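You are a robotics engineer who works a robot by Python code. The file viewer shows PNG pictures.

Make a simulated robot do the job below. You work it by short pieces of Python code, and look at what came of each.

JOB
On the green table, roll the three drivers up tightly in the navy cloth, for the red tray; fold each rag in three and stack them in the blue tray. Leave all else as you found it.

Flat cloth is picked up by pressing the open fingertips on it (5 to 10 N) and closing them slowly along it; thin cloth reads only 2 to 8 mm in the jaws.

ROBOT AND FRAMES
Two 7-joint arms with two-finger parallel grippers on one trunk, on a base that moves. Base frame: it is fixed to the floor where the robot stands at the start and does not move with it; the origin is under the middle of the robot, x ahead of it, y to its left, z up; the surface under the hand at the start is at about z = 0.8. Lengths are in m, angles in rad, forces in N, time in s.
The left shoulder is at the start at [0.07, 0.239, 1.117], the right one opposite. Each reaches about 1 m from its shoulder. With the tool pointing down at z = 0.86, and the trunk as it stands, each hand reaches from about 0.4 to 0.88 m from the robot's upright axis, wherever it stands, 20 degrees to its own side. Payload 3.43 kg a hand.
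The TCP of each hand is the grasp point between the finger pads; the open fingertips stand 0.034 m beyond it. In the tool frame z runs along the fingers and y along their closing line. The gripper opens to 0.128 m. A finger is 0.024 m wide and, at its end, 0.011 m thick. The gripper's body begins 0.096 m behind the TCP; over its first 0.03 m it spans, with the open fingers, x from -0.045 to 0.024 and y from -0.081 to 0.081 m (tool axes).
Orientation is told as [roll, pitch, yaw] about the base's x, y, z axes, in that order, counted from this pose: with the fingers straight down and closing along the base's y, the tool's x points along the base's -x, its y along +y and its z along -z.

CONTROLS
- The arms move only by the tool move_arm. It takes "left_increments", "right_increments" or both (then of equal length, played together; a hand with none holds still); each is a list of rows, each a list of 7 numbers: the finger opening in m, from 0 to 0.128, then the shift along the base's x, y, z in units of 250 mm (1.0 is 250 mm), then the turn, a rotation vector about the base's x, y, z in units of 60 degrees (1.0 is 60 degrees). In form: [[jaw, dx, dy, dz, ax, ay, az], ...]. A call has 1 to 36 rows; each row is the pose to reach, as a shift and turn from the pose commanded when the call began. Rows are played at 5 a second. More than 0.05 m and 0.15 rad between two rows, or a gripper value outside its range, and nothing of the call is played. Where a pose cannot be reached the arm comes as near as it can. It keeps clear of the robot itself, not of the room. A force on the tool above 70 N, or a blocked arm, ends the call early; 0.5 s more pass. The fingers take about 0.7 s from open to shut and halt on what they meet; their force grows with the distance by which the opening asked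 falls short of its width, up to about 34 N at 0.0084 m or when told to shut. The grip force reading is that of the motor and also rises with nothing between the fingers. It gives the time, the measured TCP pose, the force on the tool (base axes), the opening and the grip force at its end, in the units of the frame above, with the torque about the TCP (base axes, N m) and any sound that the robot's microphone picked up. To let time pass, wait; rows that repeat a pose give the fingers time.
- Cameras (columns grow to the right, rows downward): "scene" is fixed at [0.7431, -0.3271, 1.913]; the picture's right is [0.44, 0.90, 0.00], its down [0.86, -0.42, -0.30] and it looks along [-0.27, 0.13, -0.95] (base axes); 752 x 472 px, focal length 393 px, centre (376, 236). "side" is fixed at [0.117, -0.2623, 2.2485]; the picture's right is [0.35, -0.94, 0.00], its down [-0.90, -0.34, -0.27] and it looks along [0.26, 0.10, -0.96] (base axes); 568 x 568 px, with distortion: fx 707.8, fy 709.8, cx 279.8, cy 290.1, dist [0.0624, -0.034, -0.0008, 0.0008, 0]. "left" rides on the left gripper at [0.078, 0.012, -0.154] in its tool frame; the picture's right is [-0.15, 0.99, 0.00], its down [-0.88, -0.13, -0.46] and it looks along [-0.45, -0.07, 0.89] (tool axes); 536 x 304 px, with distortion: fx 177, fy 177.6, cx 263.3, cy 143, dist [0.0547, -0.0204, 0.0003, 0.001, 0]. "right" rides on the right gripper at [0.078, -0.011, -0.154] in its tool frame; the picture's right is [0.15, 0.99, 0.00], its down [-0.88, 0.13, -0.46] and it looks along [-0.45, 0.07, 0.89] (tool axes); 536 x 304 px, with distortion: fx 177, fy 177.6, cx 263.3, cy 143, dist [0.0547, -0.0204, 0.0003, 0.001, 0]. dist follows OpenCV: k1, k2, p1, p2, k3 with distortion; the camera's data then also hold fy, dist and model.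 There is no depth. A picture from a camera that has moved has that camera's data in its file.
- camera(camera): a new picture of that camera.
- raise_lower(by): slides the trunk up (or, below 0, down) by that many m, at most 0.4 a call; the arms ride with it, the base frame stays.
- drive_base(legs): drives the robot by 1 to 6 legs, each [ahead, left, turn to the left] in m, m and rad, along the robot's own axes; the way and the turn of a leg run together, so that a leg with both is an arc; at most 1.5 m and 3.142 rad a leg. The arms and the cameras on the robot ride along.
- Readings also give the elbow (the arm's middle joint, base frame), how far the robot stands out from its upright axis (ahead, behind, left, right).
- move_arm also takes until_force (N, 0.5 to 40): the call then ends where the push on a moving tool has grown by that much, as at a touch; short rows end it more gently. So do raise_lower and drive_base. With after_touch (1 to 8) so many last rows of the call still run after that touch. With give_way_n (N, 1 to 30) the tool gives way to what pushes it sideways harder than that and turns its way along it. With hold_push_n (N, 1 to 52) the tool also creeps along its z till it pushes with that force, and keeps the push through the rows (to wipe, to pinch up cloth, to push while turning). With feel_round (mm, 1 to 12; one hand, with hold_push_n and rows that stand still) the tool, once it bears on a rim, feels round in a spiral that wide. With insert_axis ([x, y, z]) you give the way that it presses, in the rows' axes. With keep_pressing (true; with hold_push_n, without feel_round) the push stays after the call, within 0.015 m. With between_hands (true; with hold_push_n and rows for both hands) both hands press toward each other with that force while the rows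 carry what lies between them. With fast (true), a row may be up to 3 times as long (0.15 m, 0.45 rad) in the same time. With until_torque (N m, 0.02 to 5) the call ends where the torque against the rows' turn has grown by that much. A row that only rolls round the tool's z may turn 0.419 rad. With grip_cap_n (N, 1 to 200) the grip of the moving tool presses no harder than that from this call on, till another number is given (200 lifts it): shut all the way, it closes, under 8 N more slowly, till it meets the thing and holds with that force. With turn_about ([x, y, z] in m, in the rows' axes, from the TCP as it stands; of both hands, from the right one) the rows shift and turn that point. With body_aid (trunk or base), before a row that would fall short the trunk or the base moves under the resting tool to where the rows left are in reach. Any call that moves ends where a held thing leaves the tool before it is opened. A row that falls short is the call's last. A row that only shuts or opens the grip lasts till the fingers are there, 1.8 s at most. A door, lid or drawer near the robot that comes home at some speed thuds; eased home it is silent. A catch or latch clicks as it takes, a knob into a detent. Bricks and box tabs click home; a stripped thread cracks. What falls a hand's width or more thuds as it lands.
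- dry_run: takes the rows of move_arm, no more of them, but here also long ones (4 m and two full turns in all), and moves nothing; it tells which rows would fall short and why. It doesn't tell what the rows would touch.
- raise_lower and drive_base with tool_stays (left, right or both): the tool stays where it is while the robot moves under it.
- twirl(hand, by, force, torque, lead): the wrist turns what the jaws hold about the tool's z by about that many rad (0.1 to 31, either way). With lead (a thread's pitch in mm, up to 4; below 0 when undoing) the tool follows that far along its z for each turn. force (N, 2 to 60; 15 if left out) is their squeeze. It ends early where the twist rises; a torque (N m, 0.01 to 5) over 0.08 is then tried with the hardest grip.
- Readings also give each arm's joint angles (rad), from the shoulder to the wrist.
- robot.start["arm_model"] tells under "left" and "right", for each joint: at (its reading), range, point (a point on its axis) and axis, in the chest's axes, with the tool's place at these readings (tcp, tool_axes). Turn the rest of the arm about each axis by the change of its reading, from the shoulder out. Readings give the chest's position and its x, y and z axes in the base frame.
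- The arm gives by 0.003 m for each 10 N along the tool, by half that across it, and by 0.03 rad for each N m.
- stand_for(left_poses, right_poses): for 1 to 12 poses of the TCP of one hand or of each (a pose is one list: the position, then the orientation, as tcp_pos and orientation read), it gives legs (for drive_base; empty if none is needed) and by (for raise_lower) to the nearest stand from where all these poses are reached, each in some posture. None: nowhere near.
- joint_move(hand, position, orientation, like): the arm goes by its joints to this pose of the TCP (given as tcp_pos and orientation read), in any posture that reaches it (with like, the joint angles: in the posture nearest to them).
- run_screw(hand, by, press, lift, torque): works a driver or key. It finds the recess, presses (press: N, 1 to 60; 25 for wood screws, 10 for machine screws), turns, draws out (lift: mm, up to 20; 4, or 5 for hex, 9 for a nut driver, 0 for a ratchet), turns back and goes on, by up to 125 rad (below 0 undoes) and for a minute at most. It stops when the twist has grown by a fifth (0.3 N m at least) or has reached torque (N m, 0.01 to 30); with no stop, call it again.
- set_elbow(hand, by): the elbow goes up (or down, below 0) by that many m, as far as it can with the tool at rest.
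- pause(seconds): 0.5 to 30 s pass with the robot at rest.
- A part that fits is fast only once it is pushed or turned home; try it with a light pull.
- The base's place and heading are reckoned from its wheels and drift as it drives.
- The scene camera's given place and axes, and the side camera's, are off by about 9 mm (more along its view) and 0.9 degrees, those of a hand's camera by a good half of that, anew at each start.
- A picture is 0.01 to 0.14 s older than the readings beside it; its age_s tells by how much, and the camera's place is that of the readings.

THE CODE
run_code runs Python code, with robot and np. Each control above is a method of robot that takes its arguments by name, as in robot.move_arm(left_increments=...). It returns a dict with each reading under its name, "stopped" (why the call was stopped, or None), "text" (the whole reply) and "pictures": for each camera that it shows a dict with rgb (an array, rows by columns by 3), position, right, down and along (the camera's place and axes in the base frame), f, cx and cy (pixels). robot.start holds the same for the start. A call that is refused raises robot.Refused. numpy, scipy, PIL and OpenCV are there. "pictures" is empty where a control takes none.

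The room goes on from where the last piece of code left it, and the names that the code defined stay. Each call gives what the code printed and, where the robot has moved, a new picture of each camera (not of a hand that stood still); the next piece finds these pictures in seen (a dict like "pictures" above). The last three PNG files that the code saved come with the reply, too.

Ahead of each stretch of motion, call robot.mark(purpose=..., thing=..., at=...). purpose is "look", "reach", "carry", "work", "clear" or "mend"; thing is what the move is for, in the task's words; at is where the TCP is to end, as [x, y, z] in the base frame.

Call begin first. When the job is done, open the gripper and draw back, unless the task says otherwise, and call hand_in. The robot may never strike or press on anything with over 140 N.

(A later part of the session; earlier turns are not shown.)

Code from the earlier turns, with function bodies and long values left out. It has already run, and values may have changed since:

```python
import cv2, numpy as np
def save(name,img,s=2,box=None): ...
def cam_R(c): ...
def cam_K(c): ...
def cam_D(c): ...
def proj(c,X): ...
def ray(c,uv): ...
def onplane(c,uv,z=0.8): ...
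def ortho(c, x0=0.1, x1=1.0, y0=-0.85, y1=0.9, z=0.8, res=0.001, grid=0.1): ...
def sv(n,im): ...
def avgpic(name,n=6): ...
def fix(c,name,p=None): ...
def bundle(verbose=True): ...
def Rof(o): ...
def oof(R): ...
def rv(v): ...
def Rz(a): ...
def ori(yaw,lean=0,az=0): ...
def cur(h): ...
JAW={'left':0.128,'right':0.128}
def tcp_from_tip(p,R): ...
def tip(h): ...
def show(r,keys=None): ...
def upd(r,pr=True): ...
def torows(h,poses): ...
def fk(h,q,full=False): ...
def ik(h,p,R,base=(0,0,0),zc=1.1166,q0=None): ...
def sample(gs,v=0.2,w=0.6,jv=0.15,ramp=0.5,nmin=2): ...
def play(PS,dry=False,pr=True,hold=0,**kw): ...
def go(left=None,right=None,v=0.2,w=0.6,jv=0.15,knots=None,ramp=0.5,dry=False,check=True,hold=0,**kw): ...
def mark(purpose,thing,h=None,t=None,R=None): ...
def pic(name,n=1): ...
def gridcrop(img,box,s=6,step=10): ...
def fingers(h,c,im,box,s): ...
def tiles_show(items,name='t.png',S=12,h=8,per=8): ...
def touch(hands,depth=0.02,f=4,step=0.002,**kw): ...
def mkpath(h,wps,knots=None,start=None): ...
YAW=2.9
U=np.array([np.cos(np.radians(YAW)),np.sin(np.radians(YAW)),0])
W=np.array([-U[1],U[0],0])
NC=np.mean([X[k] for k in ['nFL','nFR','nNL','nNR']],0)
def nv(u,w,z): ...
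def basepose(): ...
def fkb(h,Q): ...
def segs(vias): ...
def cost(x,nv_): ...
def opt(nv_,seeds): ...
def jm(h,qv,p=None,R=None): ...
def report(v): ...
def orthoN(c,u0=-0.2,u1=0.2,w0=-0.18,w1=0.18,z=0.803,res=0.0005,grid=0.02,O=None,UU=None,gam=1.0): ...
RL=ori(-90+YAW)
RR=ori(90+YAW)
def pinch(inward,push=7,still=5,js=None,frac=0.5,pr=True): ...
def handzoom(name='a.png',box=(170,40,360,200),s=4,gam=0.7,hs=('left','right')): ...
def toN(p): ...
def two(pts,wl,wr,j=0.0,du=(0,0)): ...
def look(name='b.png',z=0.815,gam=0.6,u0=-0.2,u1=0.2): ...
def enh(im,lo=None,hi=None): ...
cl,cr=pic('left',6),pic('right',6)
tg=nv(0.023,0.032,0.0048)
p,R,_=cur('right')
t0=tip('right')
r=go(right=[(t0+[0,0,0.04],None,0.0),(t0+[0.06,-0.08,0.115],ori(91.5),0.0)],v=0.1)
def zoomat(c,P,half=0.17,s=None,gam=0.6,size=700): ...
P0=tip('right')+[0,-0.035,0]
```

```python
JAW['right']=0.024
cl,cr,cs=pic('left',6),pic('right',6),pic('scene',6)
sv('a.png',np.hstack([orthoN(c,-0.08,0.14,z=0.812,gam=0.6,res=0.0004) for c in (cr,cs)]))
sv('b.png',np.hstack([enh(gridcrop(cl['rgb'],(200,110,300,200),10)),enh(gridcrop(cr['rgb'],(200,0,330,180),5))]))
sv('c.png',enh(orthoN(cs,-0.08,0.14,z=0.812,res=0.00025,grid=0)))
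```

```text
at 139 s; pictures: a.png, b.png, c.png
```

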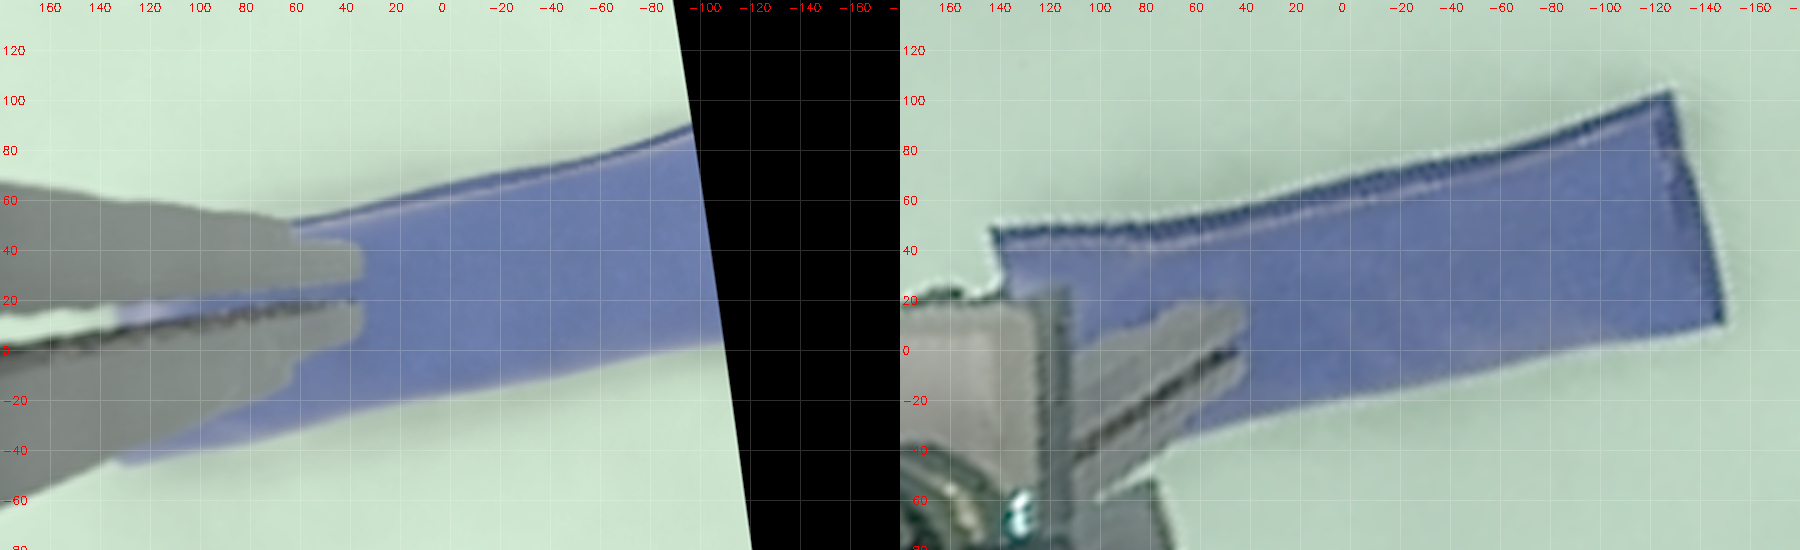

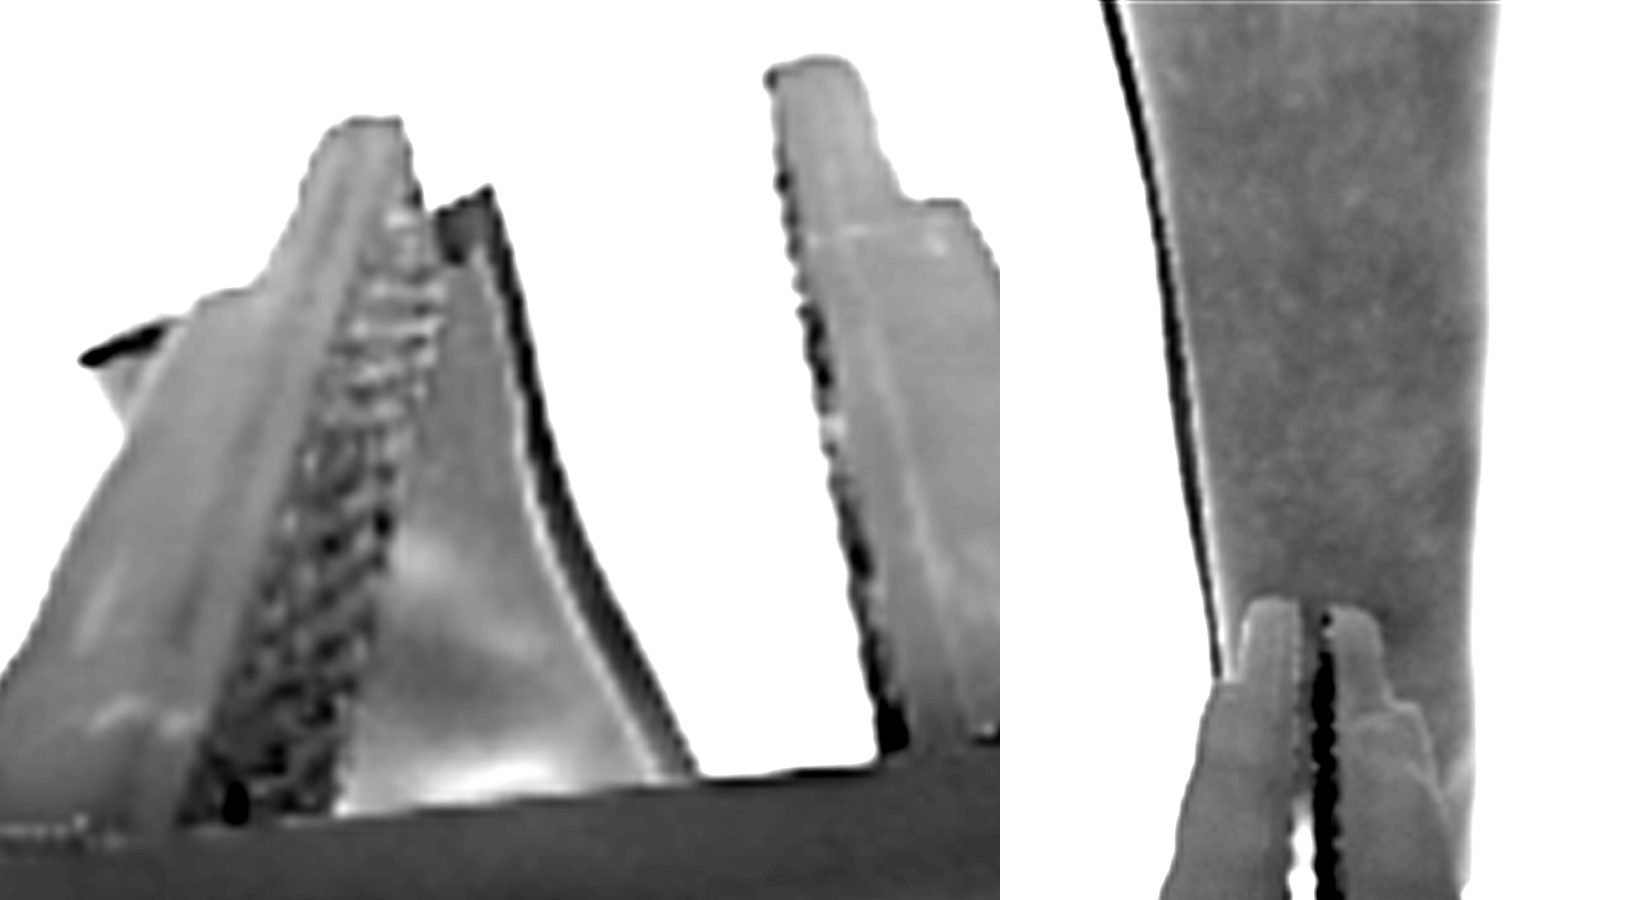

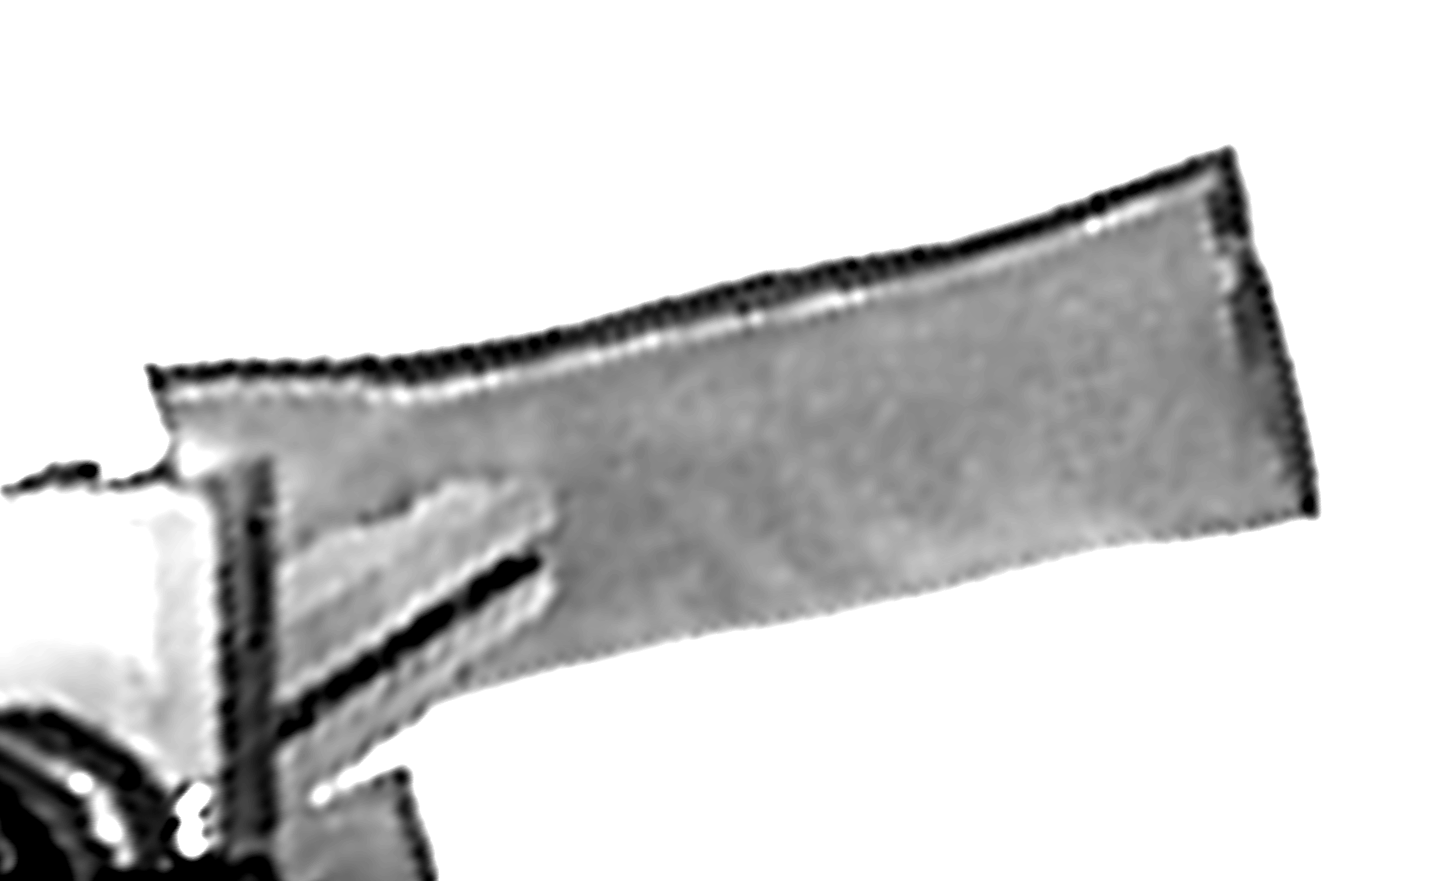

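```python
NC0=NC.copy(); YAW0=YAW
def setframe(O,yaw):
    global NC,U,W,YAW,RL,RR
    NC=np.array([O[0],O[1],0.8]); YAW=yaw; U=np.array([np.cos(np.radians(yaw)),np.sin(np.radians(yaw)),0]); W=np.array([-U[1],U[0],0]); RL=ori(-90+YAW); RR=ori(90+YAW)
setframe(nv(-0.018,0,0),14.2)
sv('c.png',np.hstack([orthoN(c,-0.04,0.14,z=0.804,gam=0.6,res=0.0004) for c in (cr,cs)]))
wl,wr=0.108,-0.118
mark('mend','navy cloth outer end',t=nv(0.084,wl,0.004),R=RL)
r=go(left=[(nv(0.084,wl+0.02,0.08),RL,0.026),(nv(0.084,wl,0.045),RL,0.024)],right=[(nv(0.07,wr+0.04,0.07),RR,0.024),(nv(0.084,wr,0.045),RR,0.024)],v=0.15,grip_cap_n=200)
sv('a.png',np.hstack([orthoN(pic(c,4),-0.04,0.14,z=0.804,gam=0.6,res=0.0004) for c in ('left','right')]))
handzoom('b.png',box=(170,40,360,200))
```

```text
dry 8 every row is in reach
stopped: None clock 141.0
left tip [0.3509 0.322  0.8453] ori [  0.1   0.1 -75.8] F [-1.1, 0.1, 0.3] w 0.0249 gf 0.0 q [1.232, 0.564, -1.419, 1.709, 1.278, -1.578, -0.201] elb [0.171, 0.611, 1.1251]
right tip [0.4057 0.1025 0.8449] ori [  0.   0. 104.] F [-0.1, 0.6, 0.1] w 0.0244 gf 0.0 q [1.306, 0.333, -1.485, 1.417, 1.319, -1.527, -0.738] elb [0.213, -0.179, 1.14]
left joints allow a turn about the tool's z of: [2.793, -3.316] | right joints allow a turn about the tool's z of: [4.014, -2.269] | trunk travel left (down, up): [-0.727, 0.213] | robot x, y, heading: [-0.2592, 0.1677, 0.002] | stands out: [0.73, 0.3, 0.52, 0.42] | chest position: [-0.2523, 0.1702, 1.2463]
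at 141 s; pictures: scene, right, left, side, c.png, a.png, b.png
```

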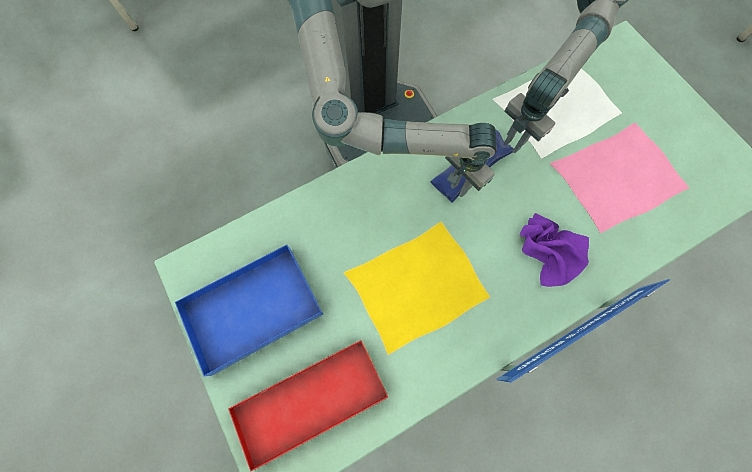

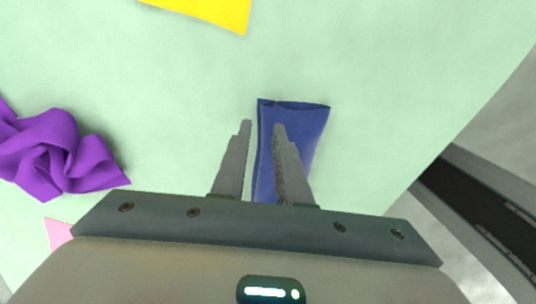

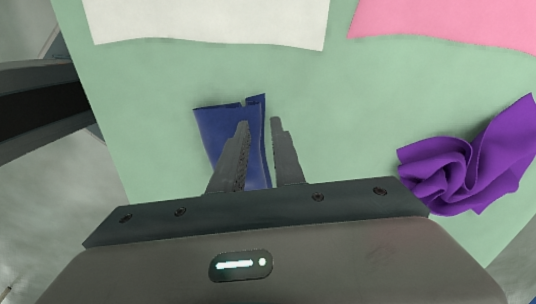

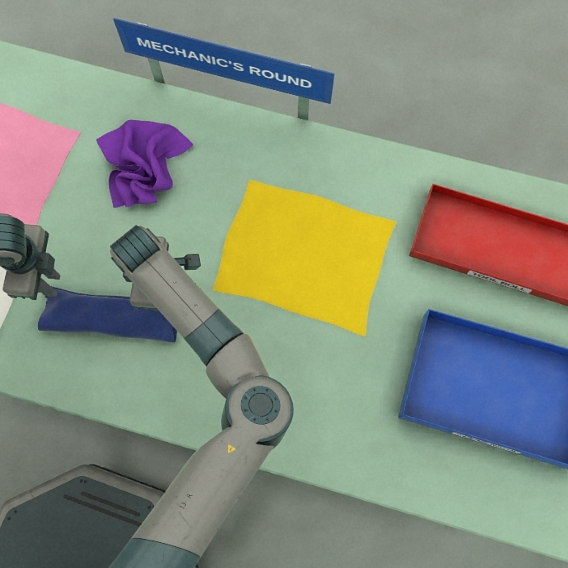

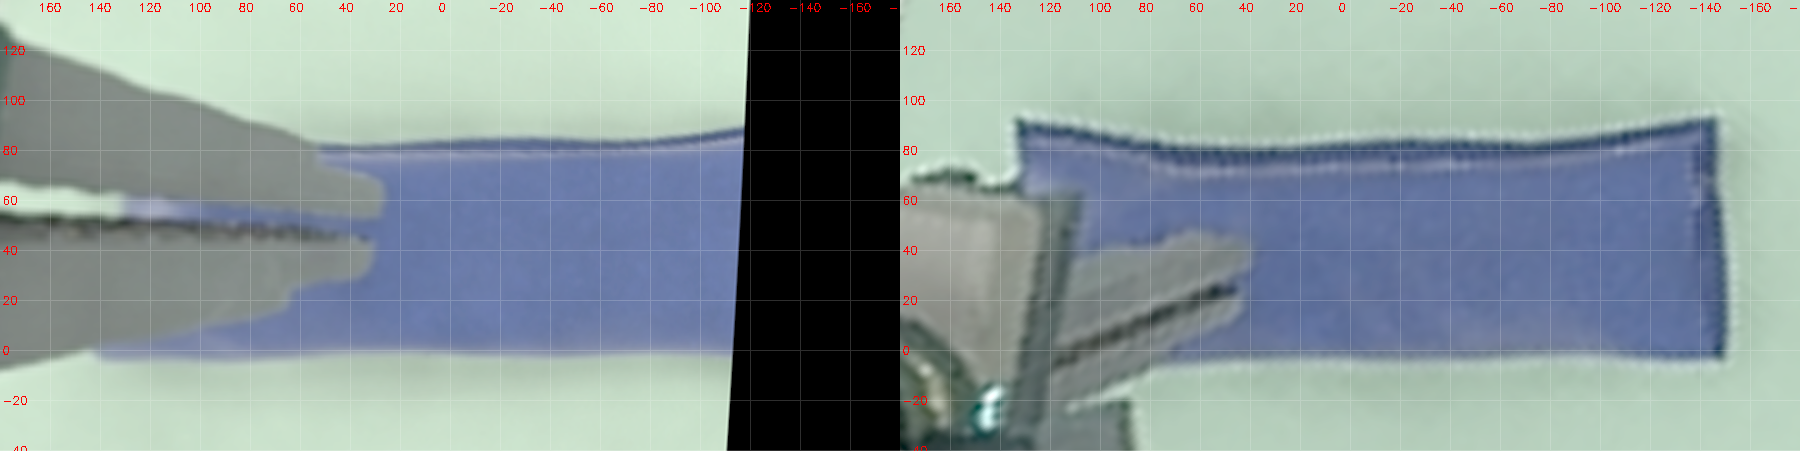

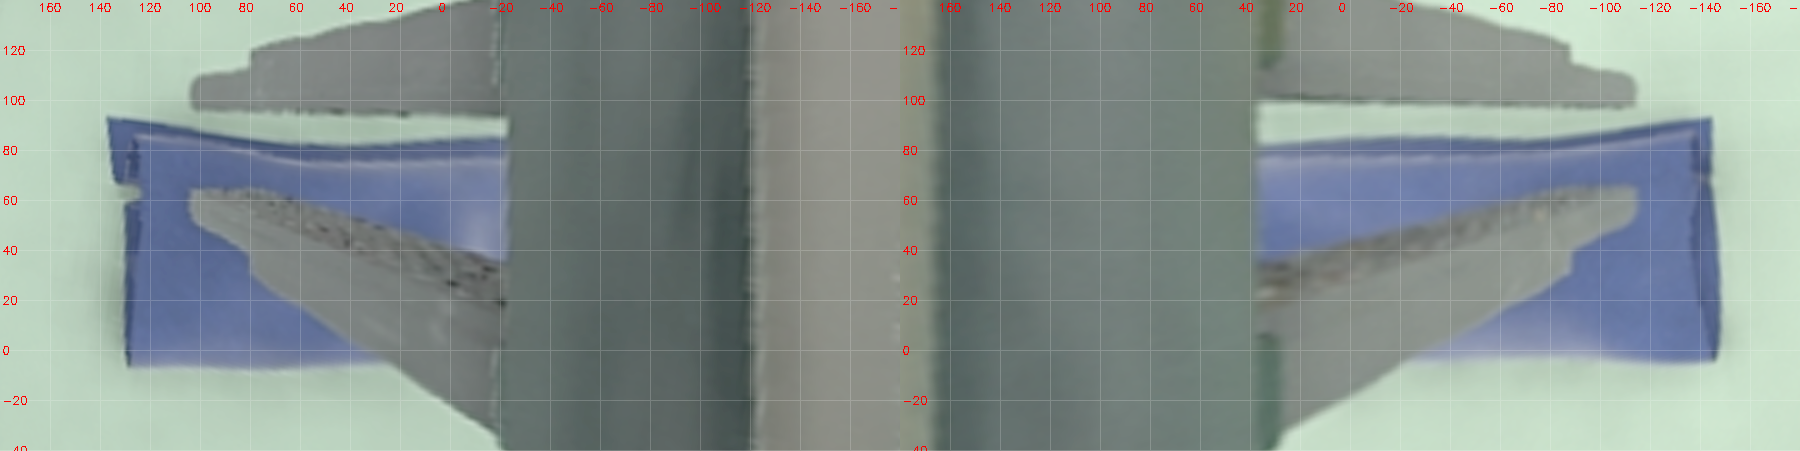

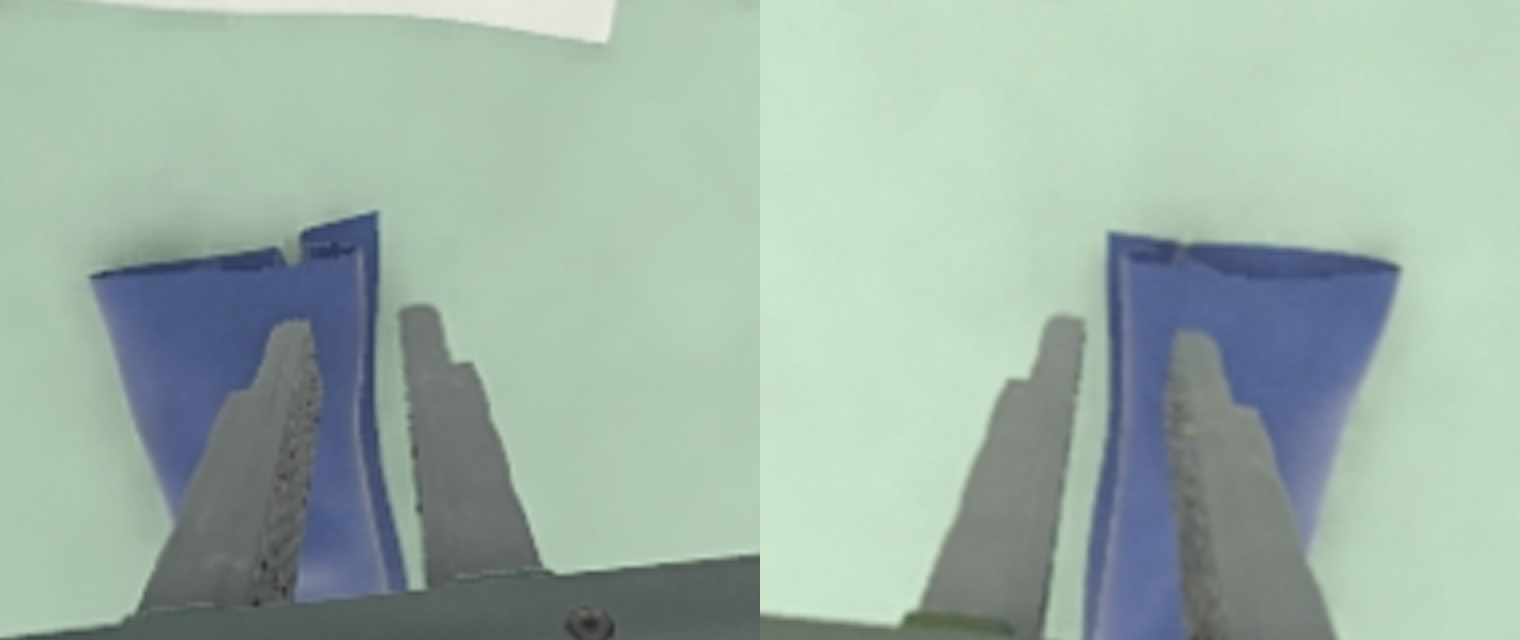

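```python
wl,wr=0.108,-0.120
pl=nv(0.080,wl,0.008); prr=nv(0.0835,wr,0.008)
r=go(left=[(pl,RL,0.024)],right=[(prr,RR,0.024)],v=0.06,pr=False)
print(r['left_ft_force'],r['right_ft_force'])
r=pinch({'left':-U,'right':-U},push=6,js=[0.018,0.012,0.0],still=5,frac=0.35)
handzoom()
```

```text
dry 6 every row is in reach
[-0.7, 0.4, 0.6] [0.3, 0.5, -0.1]
stopped: None clock 144.8
left tip [0.3402 0.3195 0.8022] ori [  0.1  -0.2 -75.7] F [0.8, 1.0, 6.8] w 0.0028 gf 5.6 q [1.166, 0.56, -1.44, 1.698, 1.216, -1.52, -0.197] elb [0.163, 0.609, 1.101]
right tip [0.4005 0.1005 0.8026] ori [  0.    0.2 104.5] F [1.2, 0.8, 6.7] w 0.0028 gf 7.1 q [1.258, 0.328, -1.525, 1.388, 1.285, -1.463, -0.754] elb [0.208, -0.177, 1.121]
left joints allow a turn about the tool's z of: [2.793, -3.491] | right joints allow a turn about the tool's z of: [4.189, -2.269] | trunk travel left (down, up): [-0.727, 0.213] | robot x, y, heading: [-0.2592, 0.1677, 0.002] | stands out: [0.73, 0.3, 0.51, 0.42] | chest position: [-0.2534, 0.1703, 1.247]
at 145 s; pictures: scene, right, left, side, a.png
```

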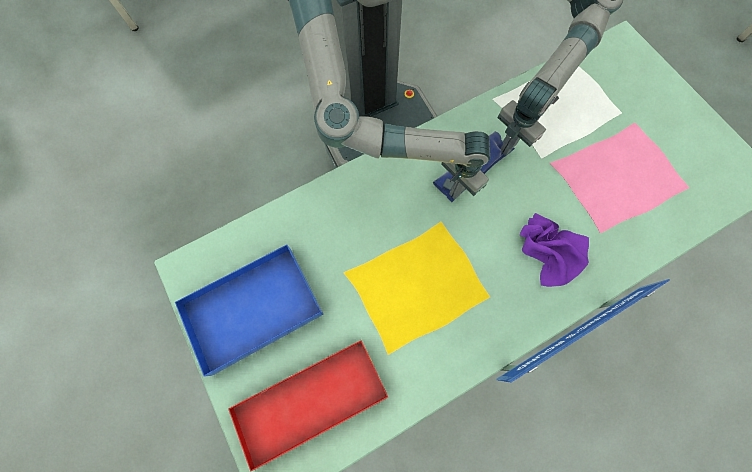

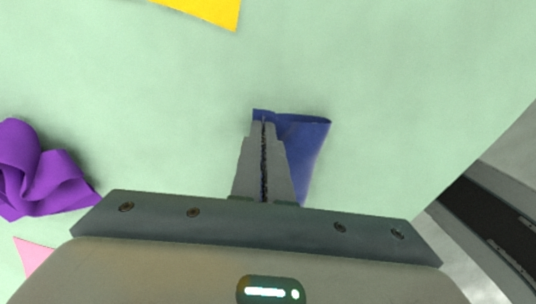

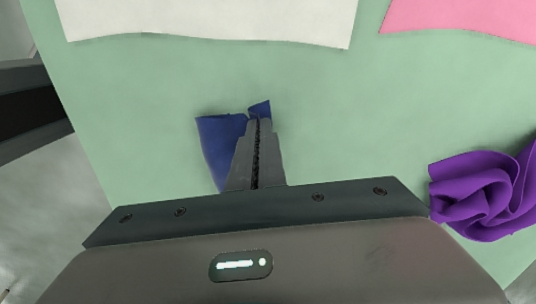

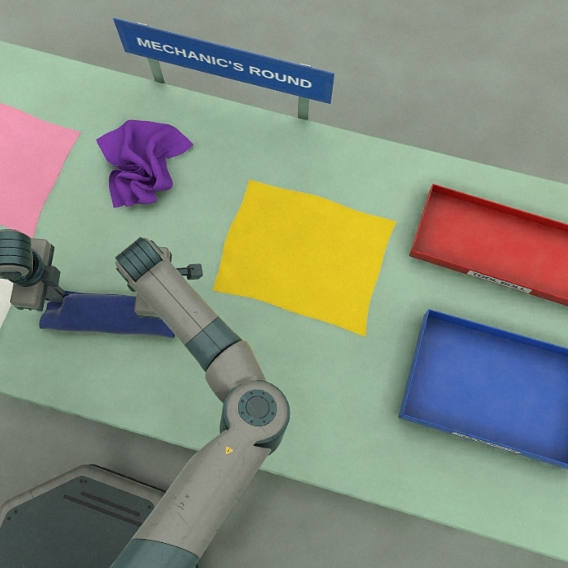

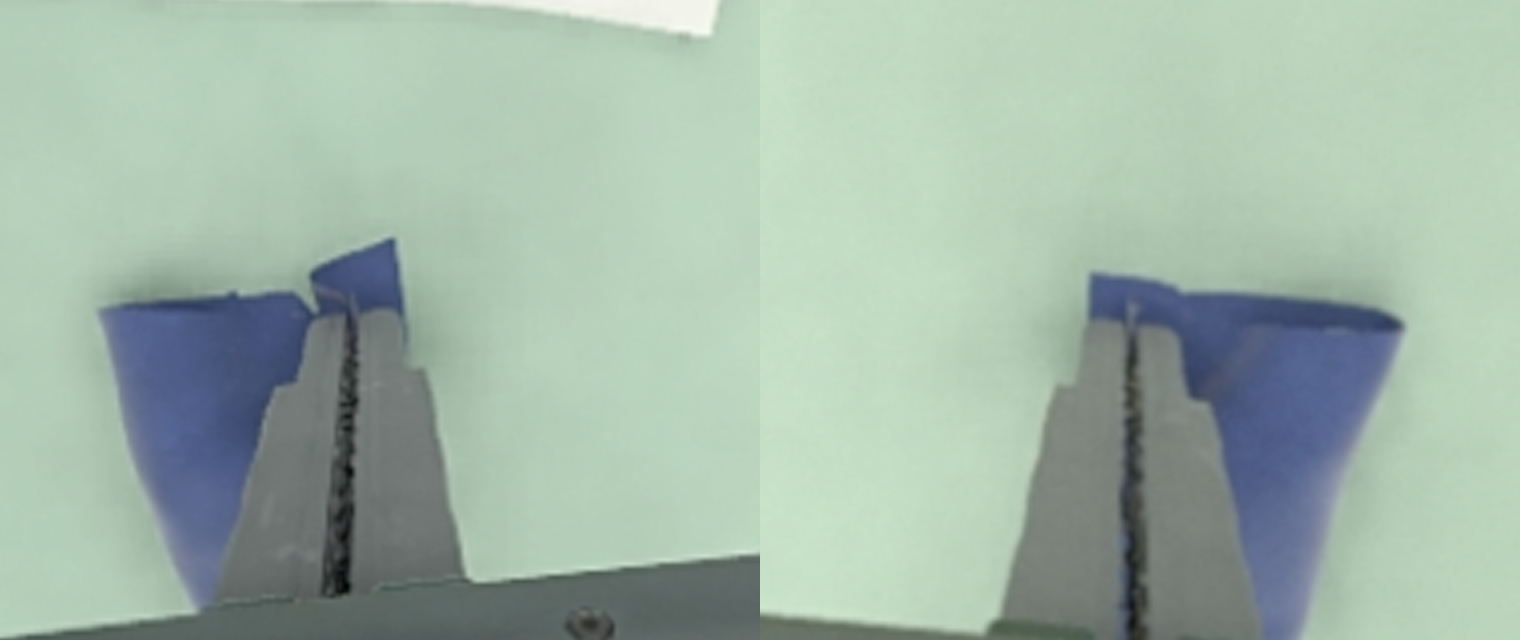

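```python
mark('mend','navy cloth outer turn',t=nv(-0.04,wl,0.09),R=RL)
r=go(**two([(0.077,0.028,0),(0.068,0.060,0),(0.038,0.088,0),(-0.002,0.097,5),(-0.035,0.088,10)],wl,wr),v=0.08,w=0.4)
handzoom(box=(140,20,390,200),s=3); look(u0=-0.12,u1=0.12)
```

```text
dry 14 every row is in reach
stopped: None clock 148.0
left tip [0.2342 0.2932 0.8858] ori [  9.6   0.1 -75.7] F [-0.8, 0.4, -0.1] w 0.0025 gf 3.7 q [1.218, 0.581, -1.438, 2.222, 1.129, -1.742, 0.258] elb [0.166, 0.618, 1.121]
right tip [0.2898 0.0706 0.8859] ori [ -9.8  -0.4 104. ] F [0.0, 0.4, 0.3] w 0.0022 gf 4.8 q [1.299, 0.572, -1.494, 2.058, 1.171, -1.548, -0.344] elb [0.176, -0.274, 1.148]
left joints allow a turn about the tool's z of: [3.491, -2.793] | right joints allow a turn about the tool's z of: [3.491, -2.793] | trunk travel left (down, up): [-0.727, 0.213] | robot x, y, heading: [-0.2592, 0.1677, 0.002] | stands out: [0.6, 0.3, 0.52, 0.51] | chest position: [-0.2532, 0.1696, 1.2467]
at 148 s; pictures: scene, right, left, side, a.png, b.png
```

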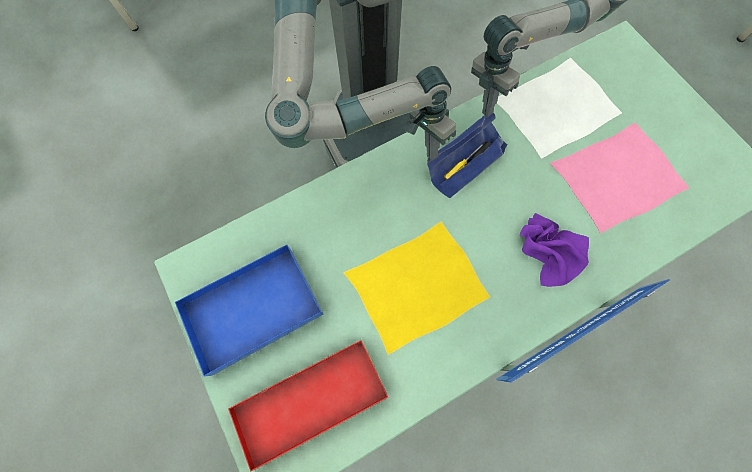

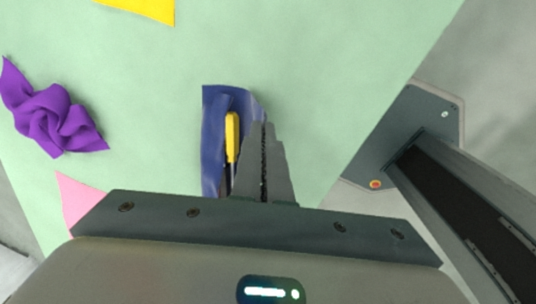

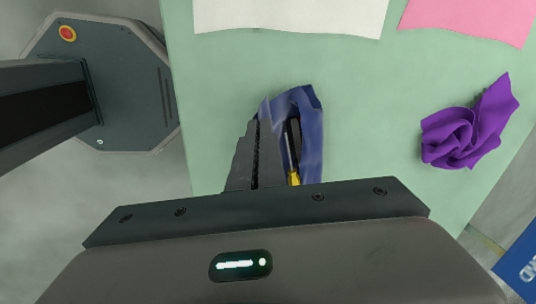

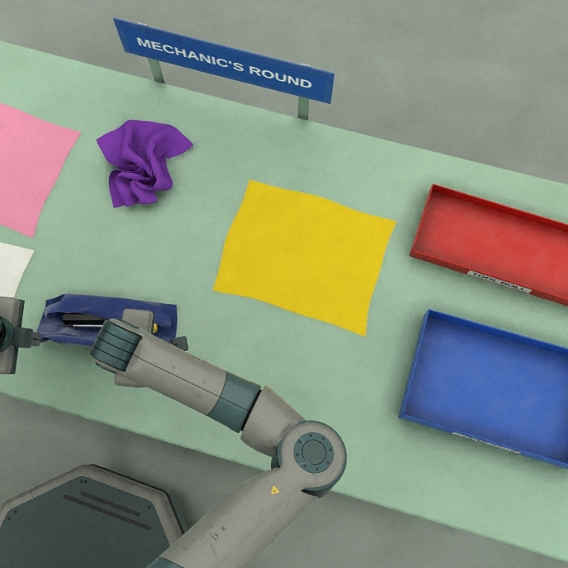

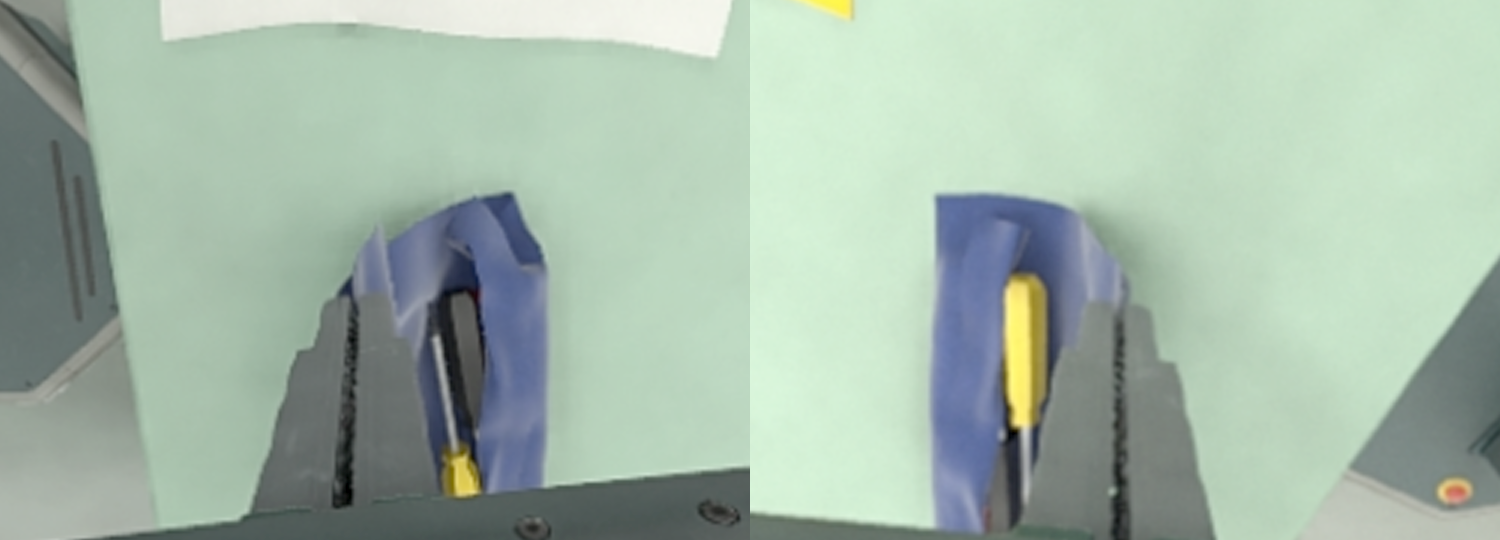

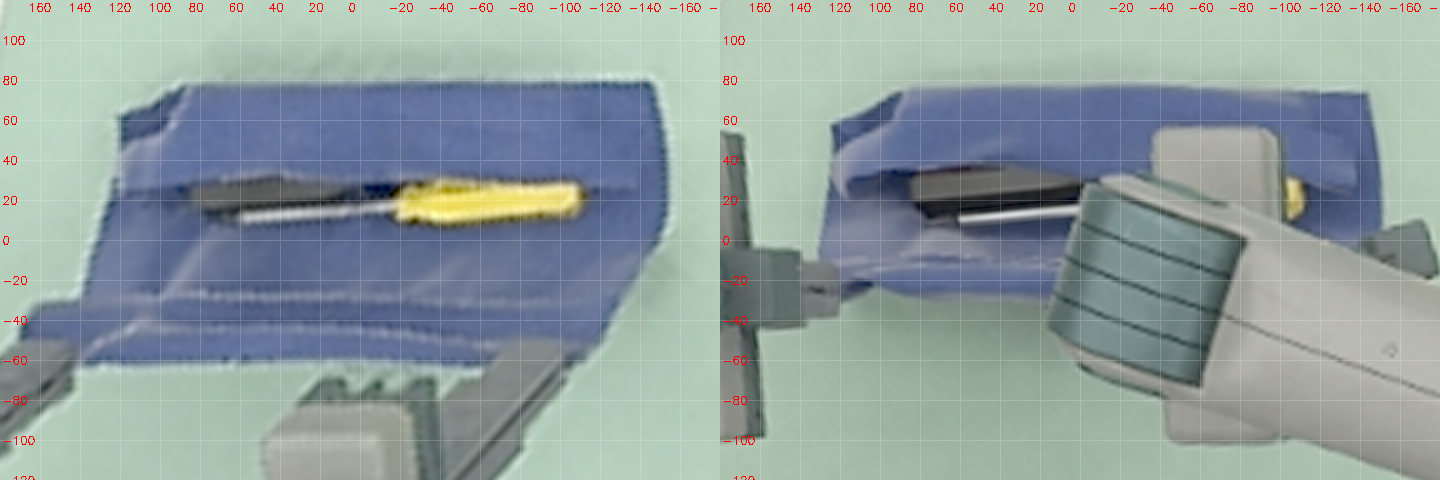

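```python
cl,cr,cs,cd=[pic(c,6) for c in ('left','right','scene','side')]
g=lambda im,ga=0.55:(255*(im/255.)**ga).astype(np.uint8)
sv('a.png',np.hstack([g(gridcrop(cl['rgb'],(250,70,340,190),8)),g(gridcrop(cr['rgb'],(190,78,280,198),8))]))
sv('b.png',np.vstack([orthoN(c,-0.06,0.1,z=0.822,gam=0.55,res=0.00028,grid=0.02) for c in (cs,cd)]))
```

```text
at 148 s; pictures: a.png, b.png
```

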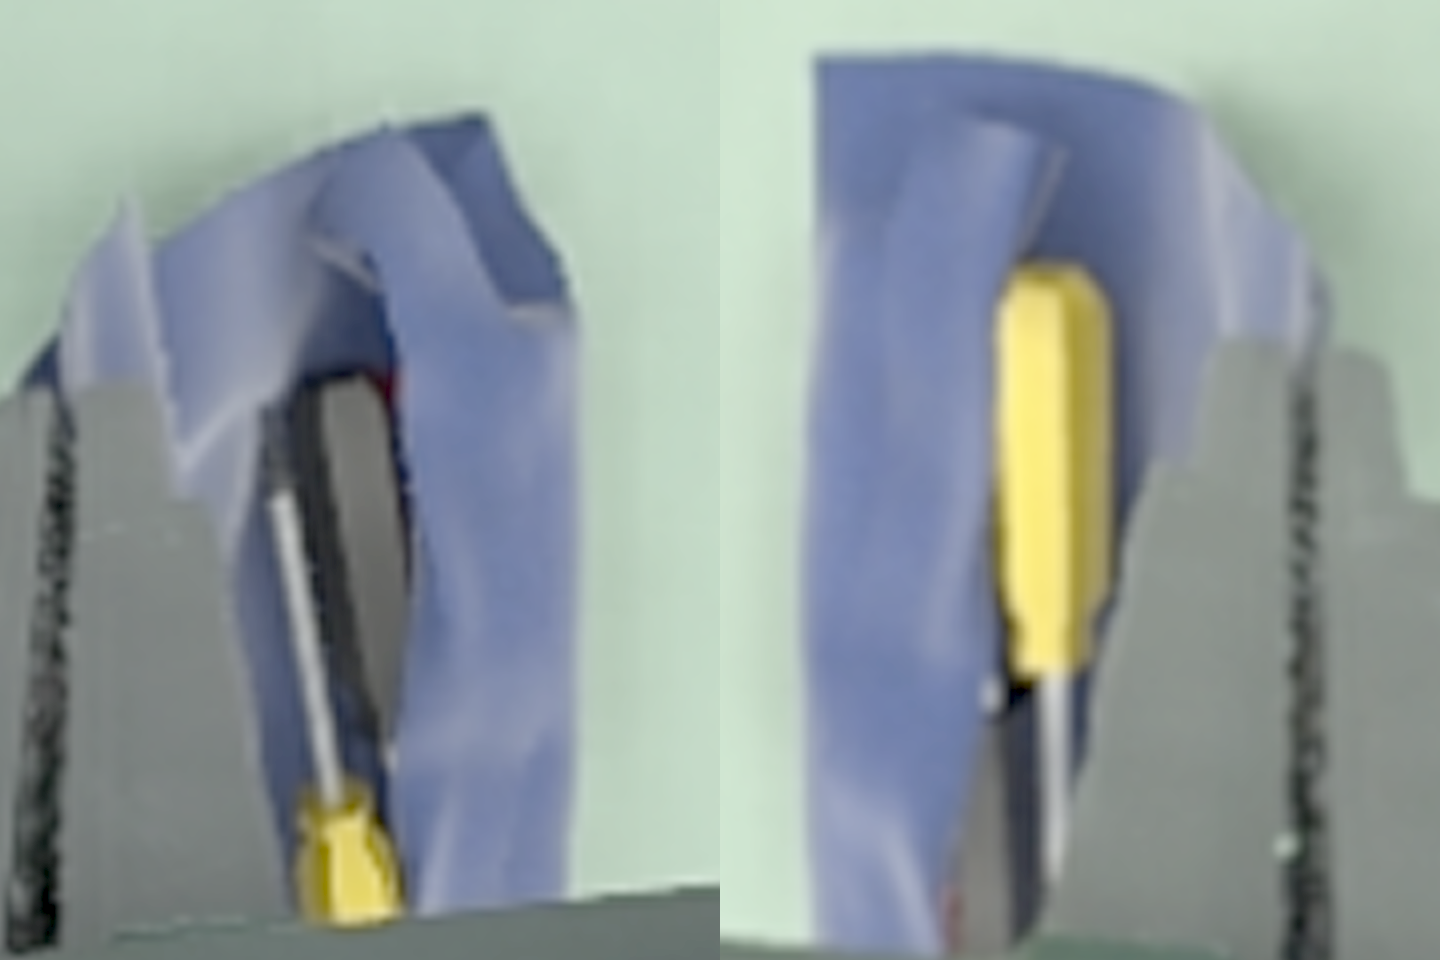

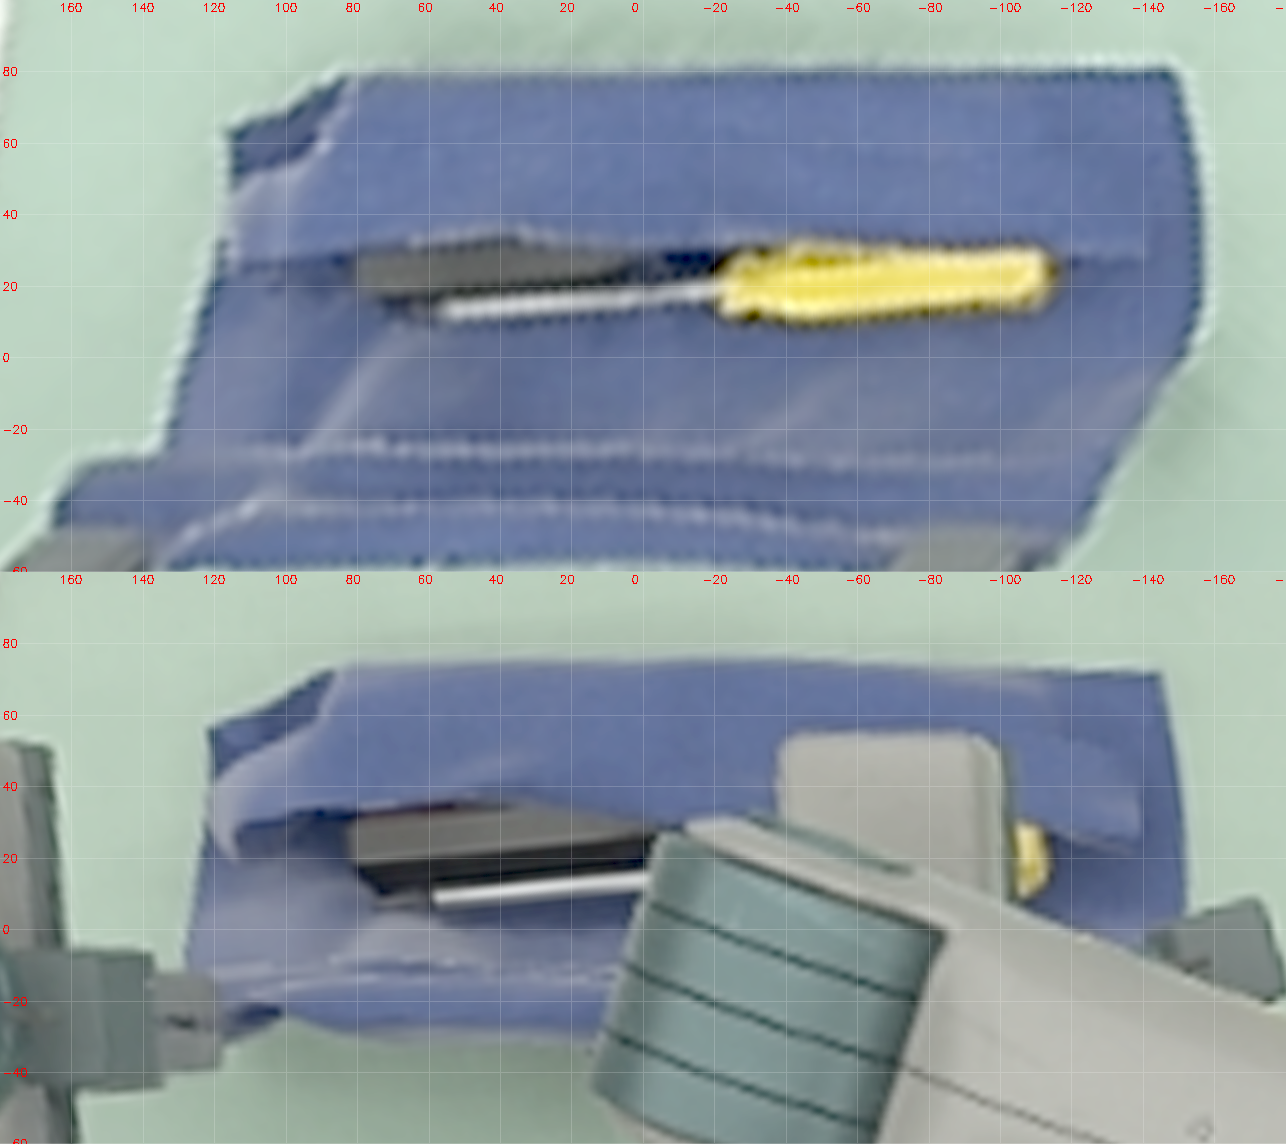

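```python
r=go(**two([(-0.068,0.058,12),(-0.088,0.022,8),(-0.092,0.006,0)],wl,wr),v=0.07,w=0.4,pr=False)
PS={h:[(tcp_from_tip(nv(-0.092+d,w_,z),R),R,j) for d,z,j in [(-0.003,0.006,0.018),(-0.005,0.006,0.018),(-0.005,0.018,0.018),(0.0,0.032,0.018)]] for h,w_,R in (('left',wl,RL),('right',wr,RR))}
r=play(PS)
def hlook(u0,u1,z=0.803,name='a.png',gam=0.55,res=0.0004,w0=-0.18,w1=0.18):
    sv(name,np.hstack([orthoN(pic(c,4),u0,u1,w0,w1,z=z,gam=gam,res=res) for c in ('left','right')]))
hlook(-0.16,0.1); look(u0=-0.18,u1=0.12,z=0.803)
```

```text
dry 11 every row is in reach
stopped: None clock 151.9
left tip [0.1795 0.2794 0.832 ] ori [  0.1  -0.1 -75.8] F [-0.3, 0.4, -0.9] w 0.0185 gf 0.1 q [1.119, 0.579, -1.477, 2.208, 1.168, -1.665, 0.267] elb [0.151, 0.617, 1.085]
right tip [0.236  0.0581 0.8323] ori [  0.2   0.  104. ] F [-0.1, 0.4, -0.3] w 0.0182 gf 0.2 q [1.218, 0.571, -1.536, 2.042, 1.236, -1.566, -0.347] elb [0.167, -0.273, 1.117]
left joints allow a turn about the tool's z of: [3.491, -2.793] | right joints allow a turn about the tool's z of: [3.491, -2.618] | trunk travel left (down, up): [-0.727, 0.213] | robot x, y, heading: [-0.2592, 0.1677, 0.002] | stands out: [0.56, 0.3, 0.52, 0.51] | chest position: [-0.2533, 0.1697, 1.2461]
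at 152 s; pictures: scene, right, left, side, a.png, b.png
```

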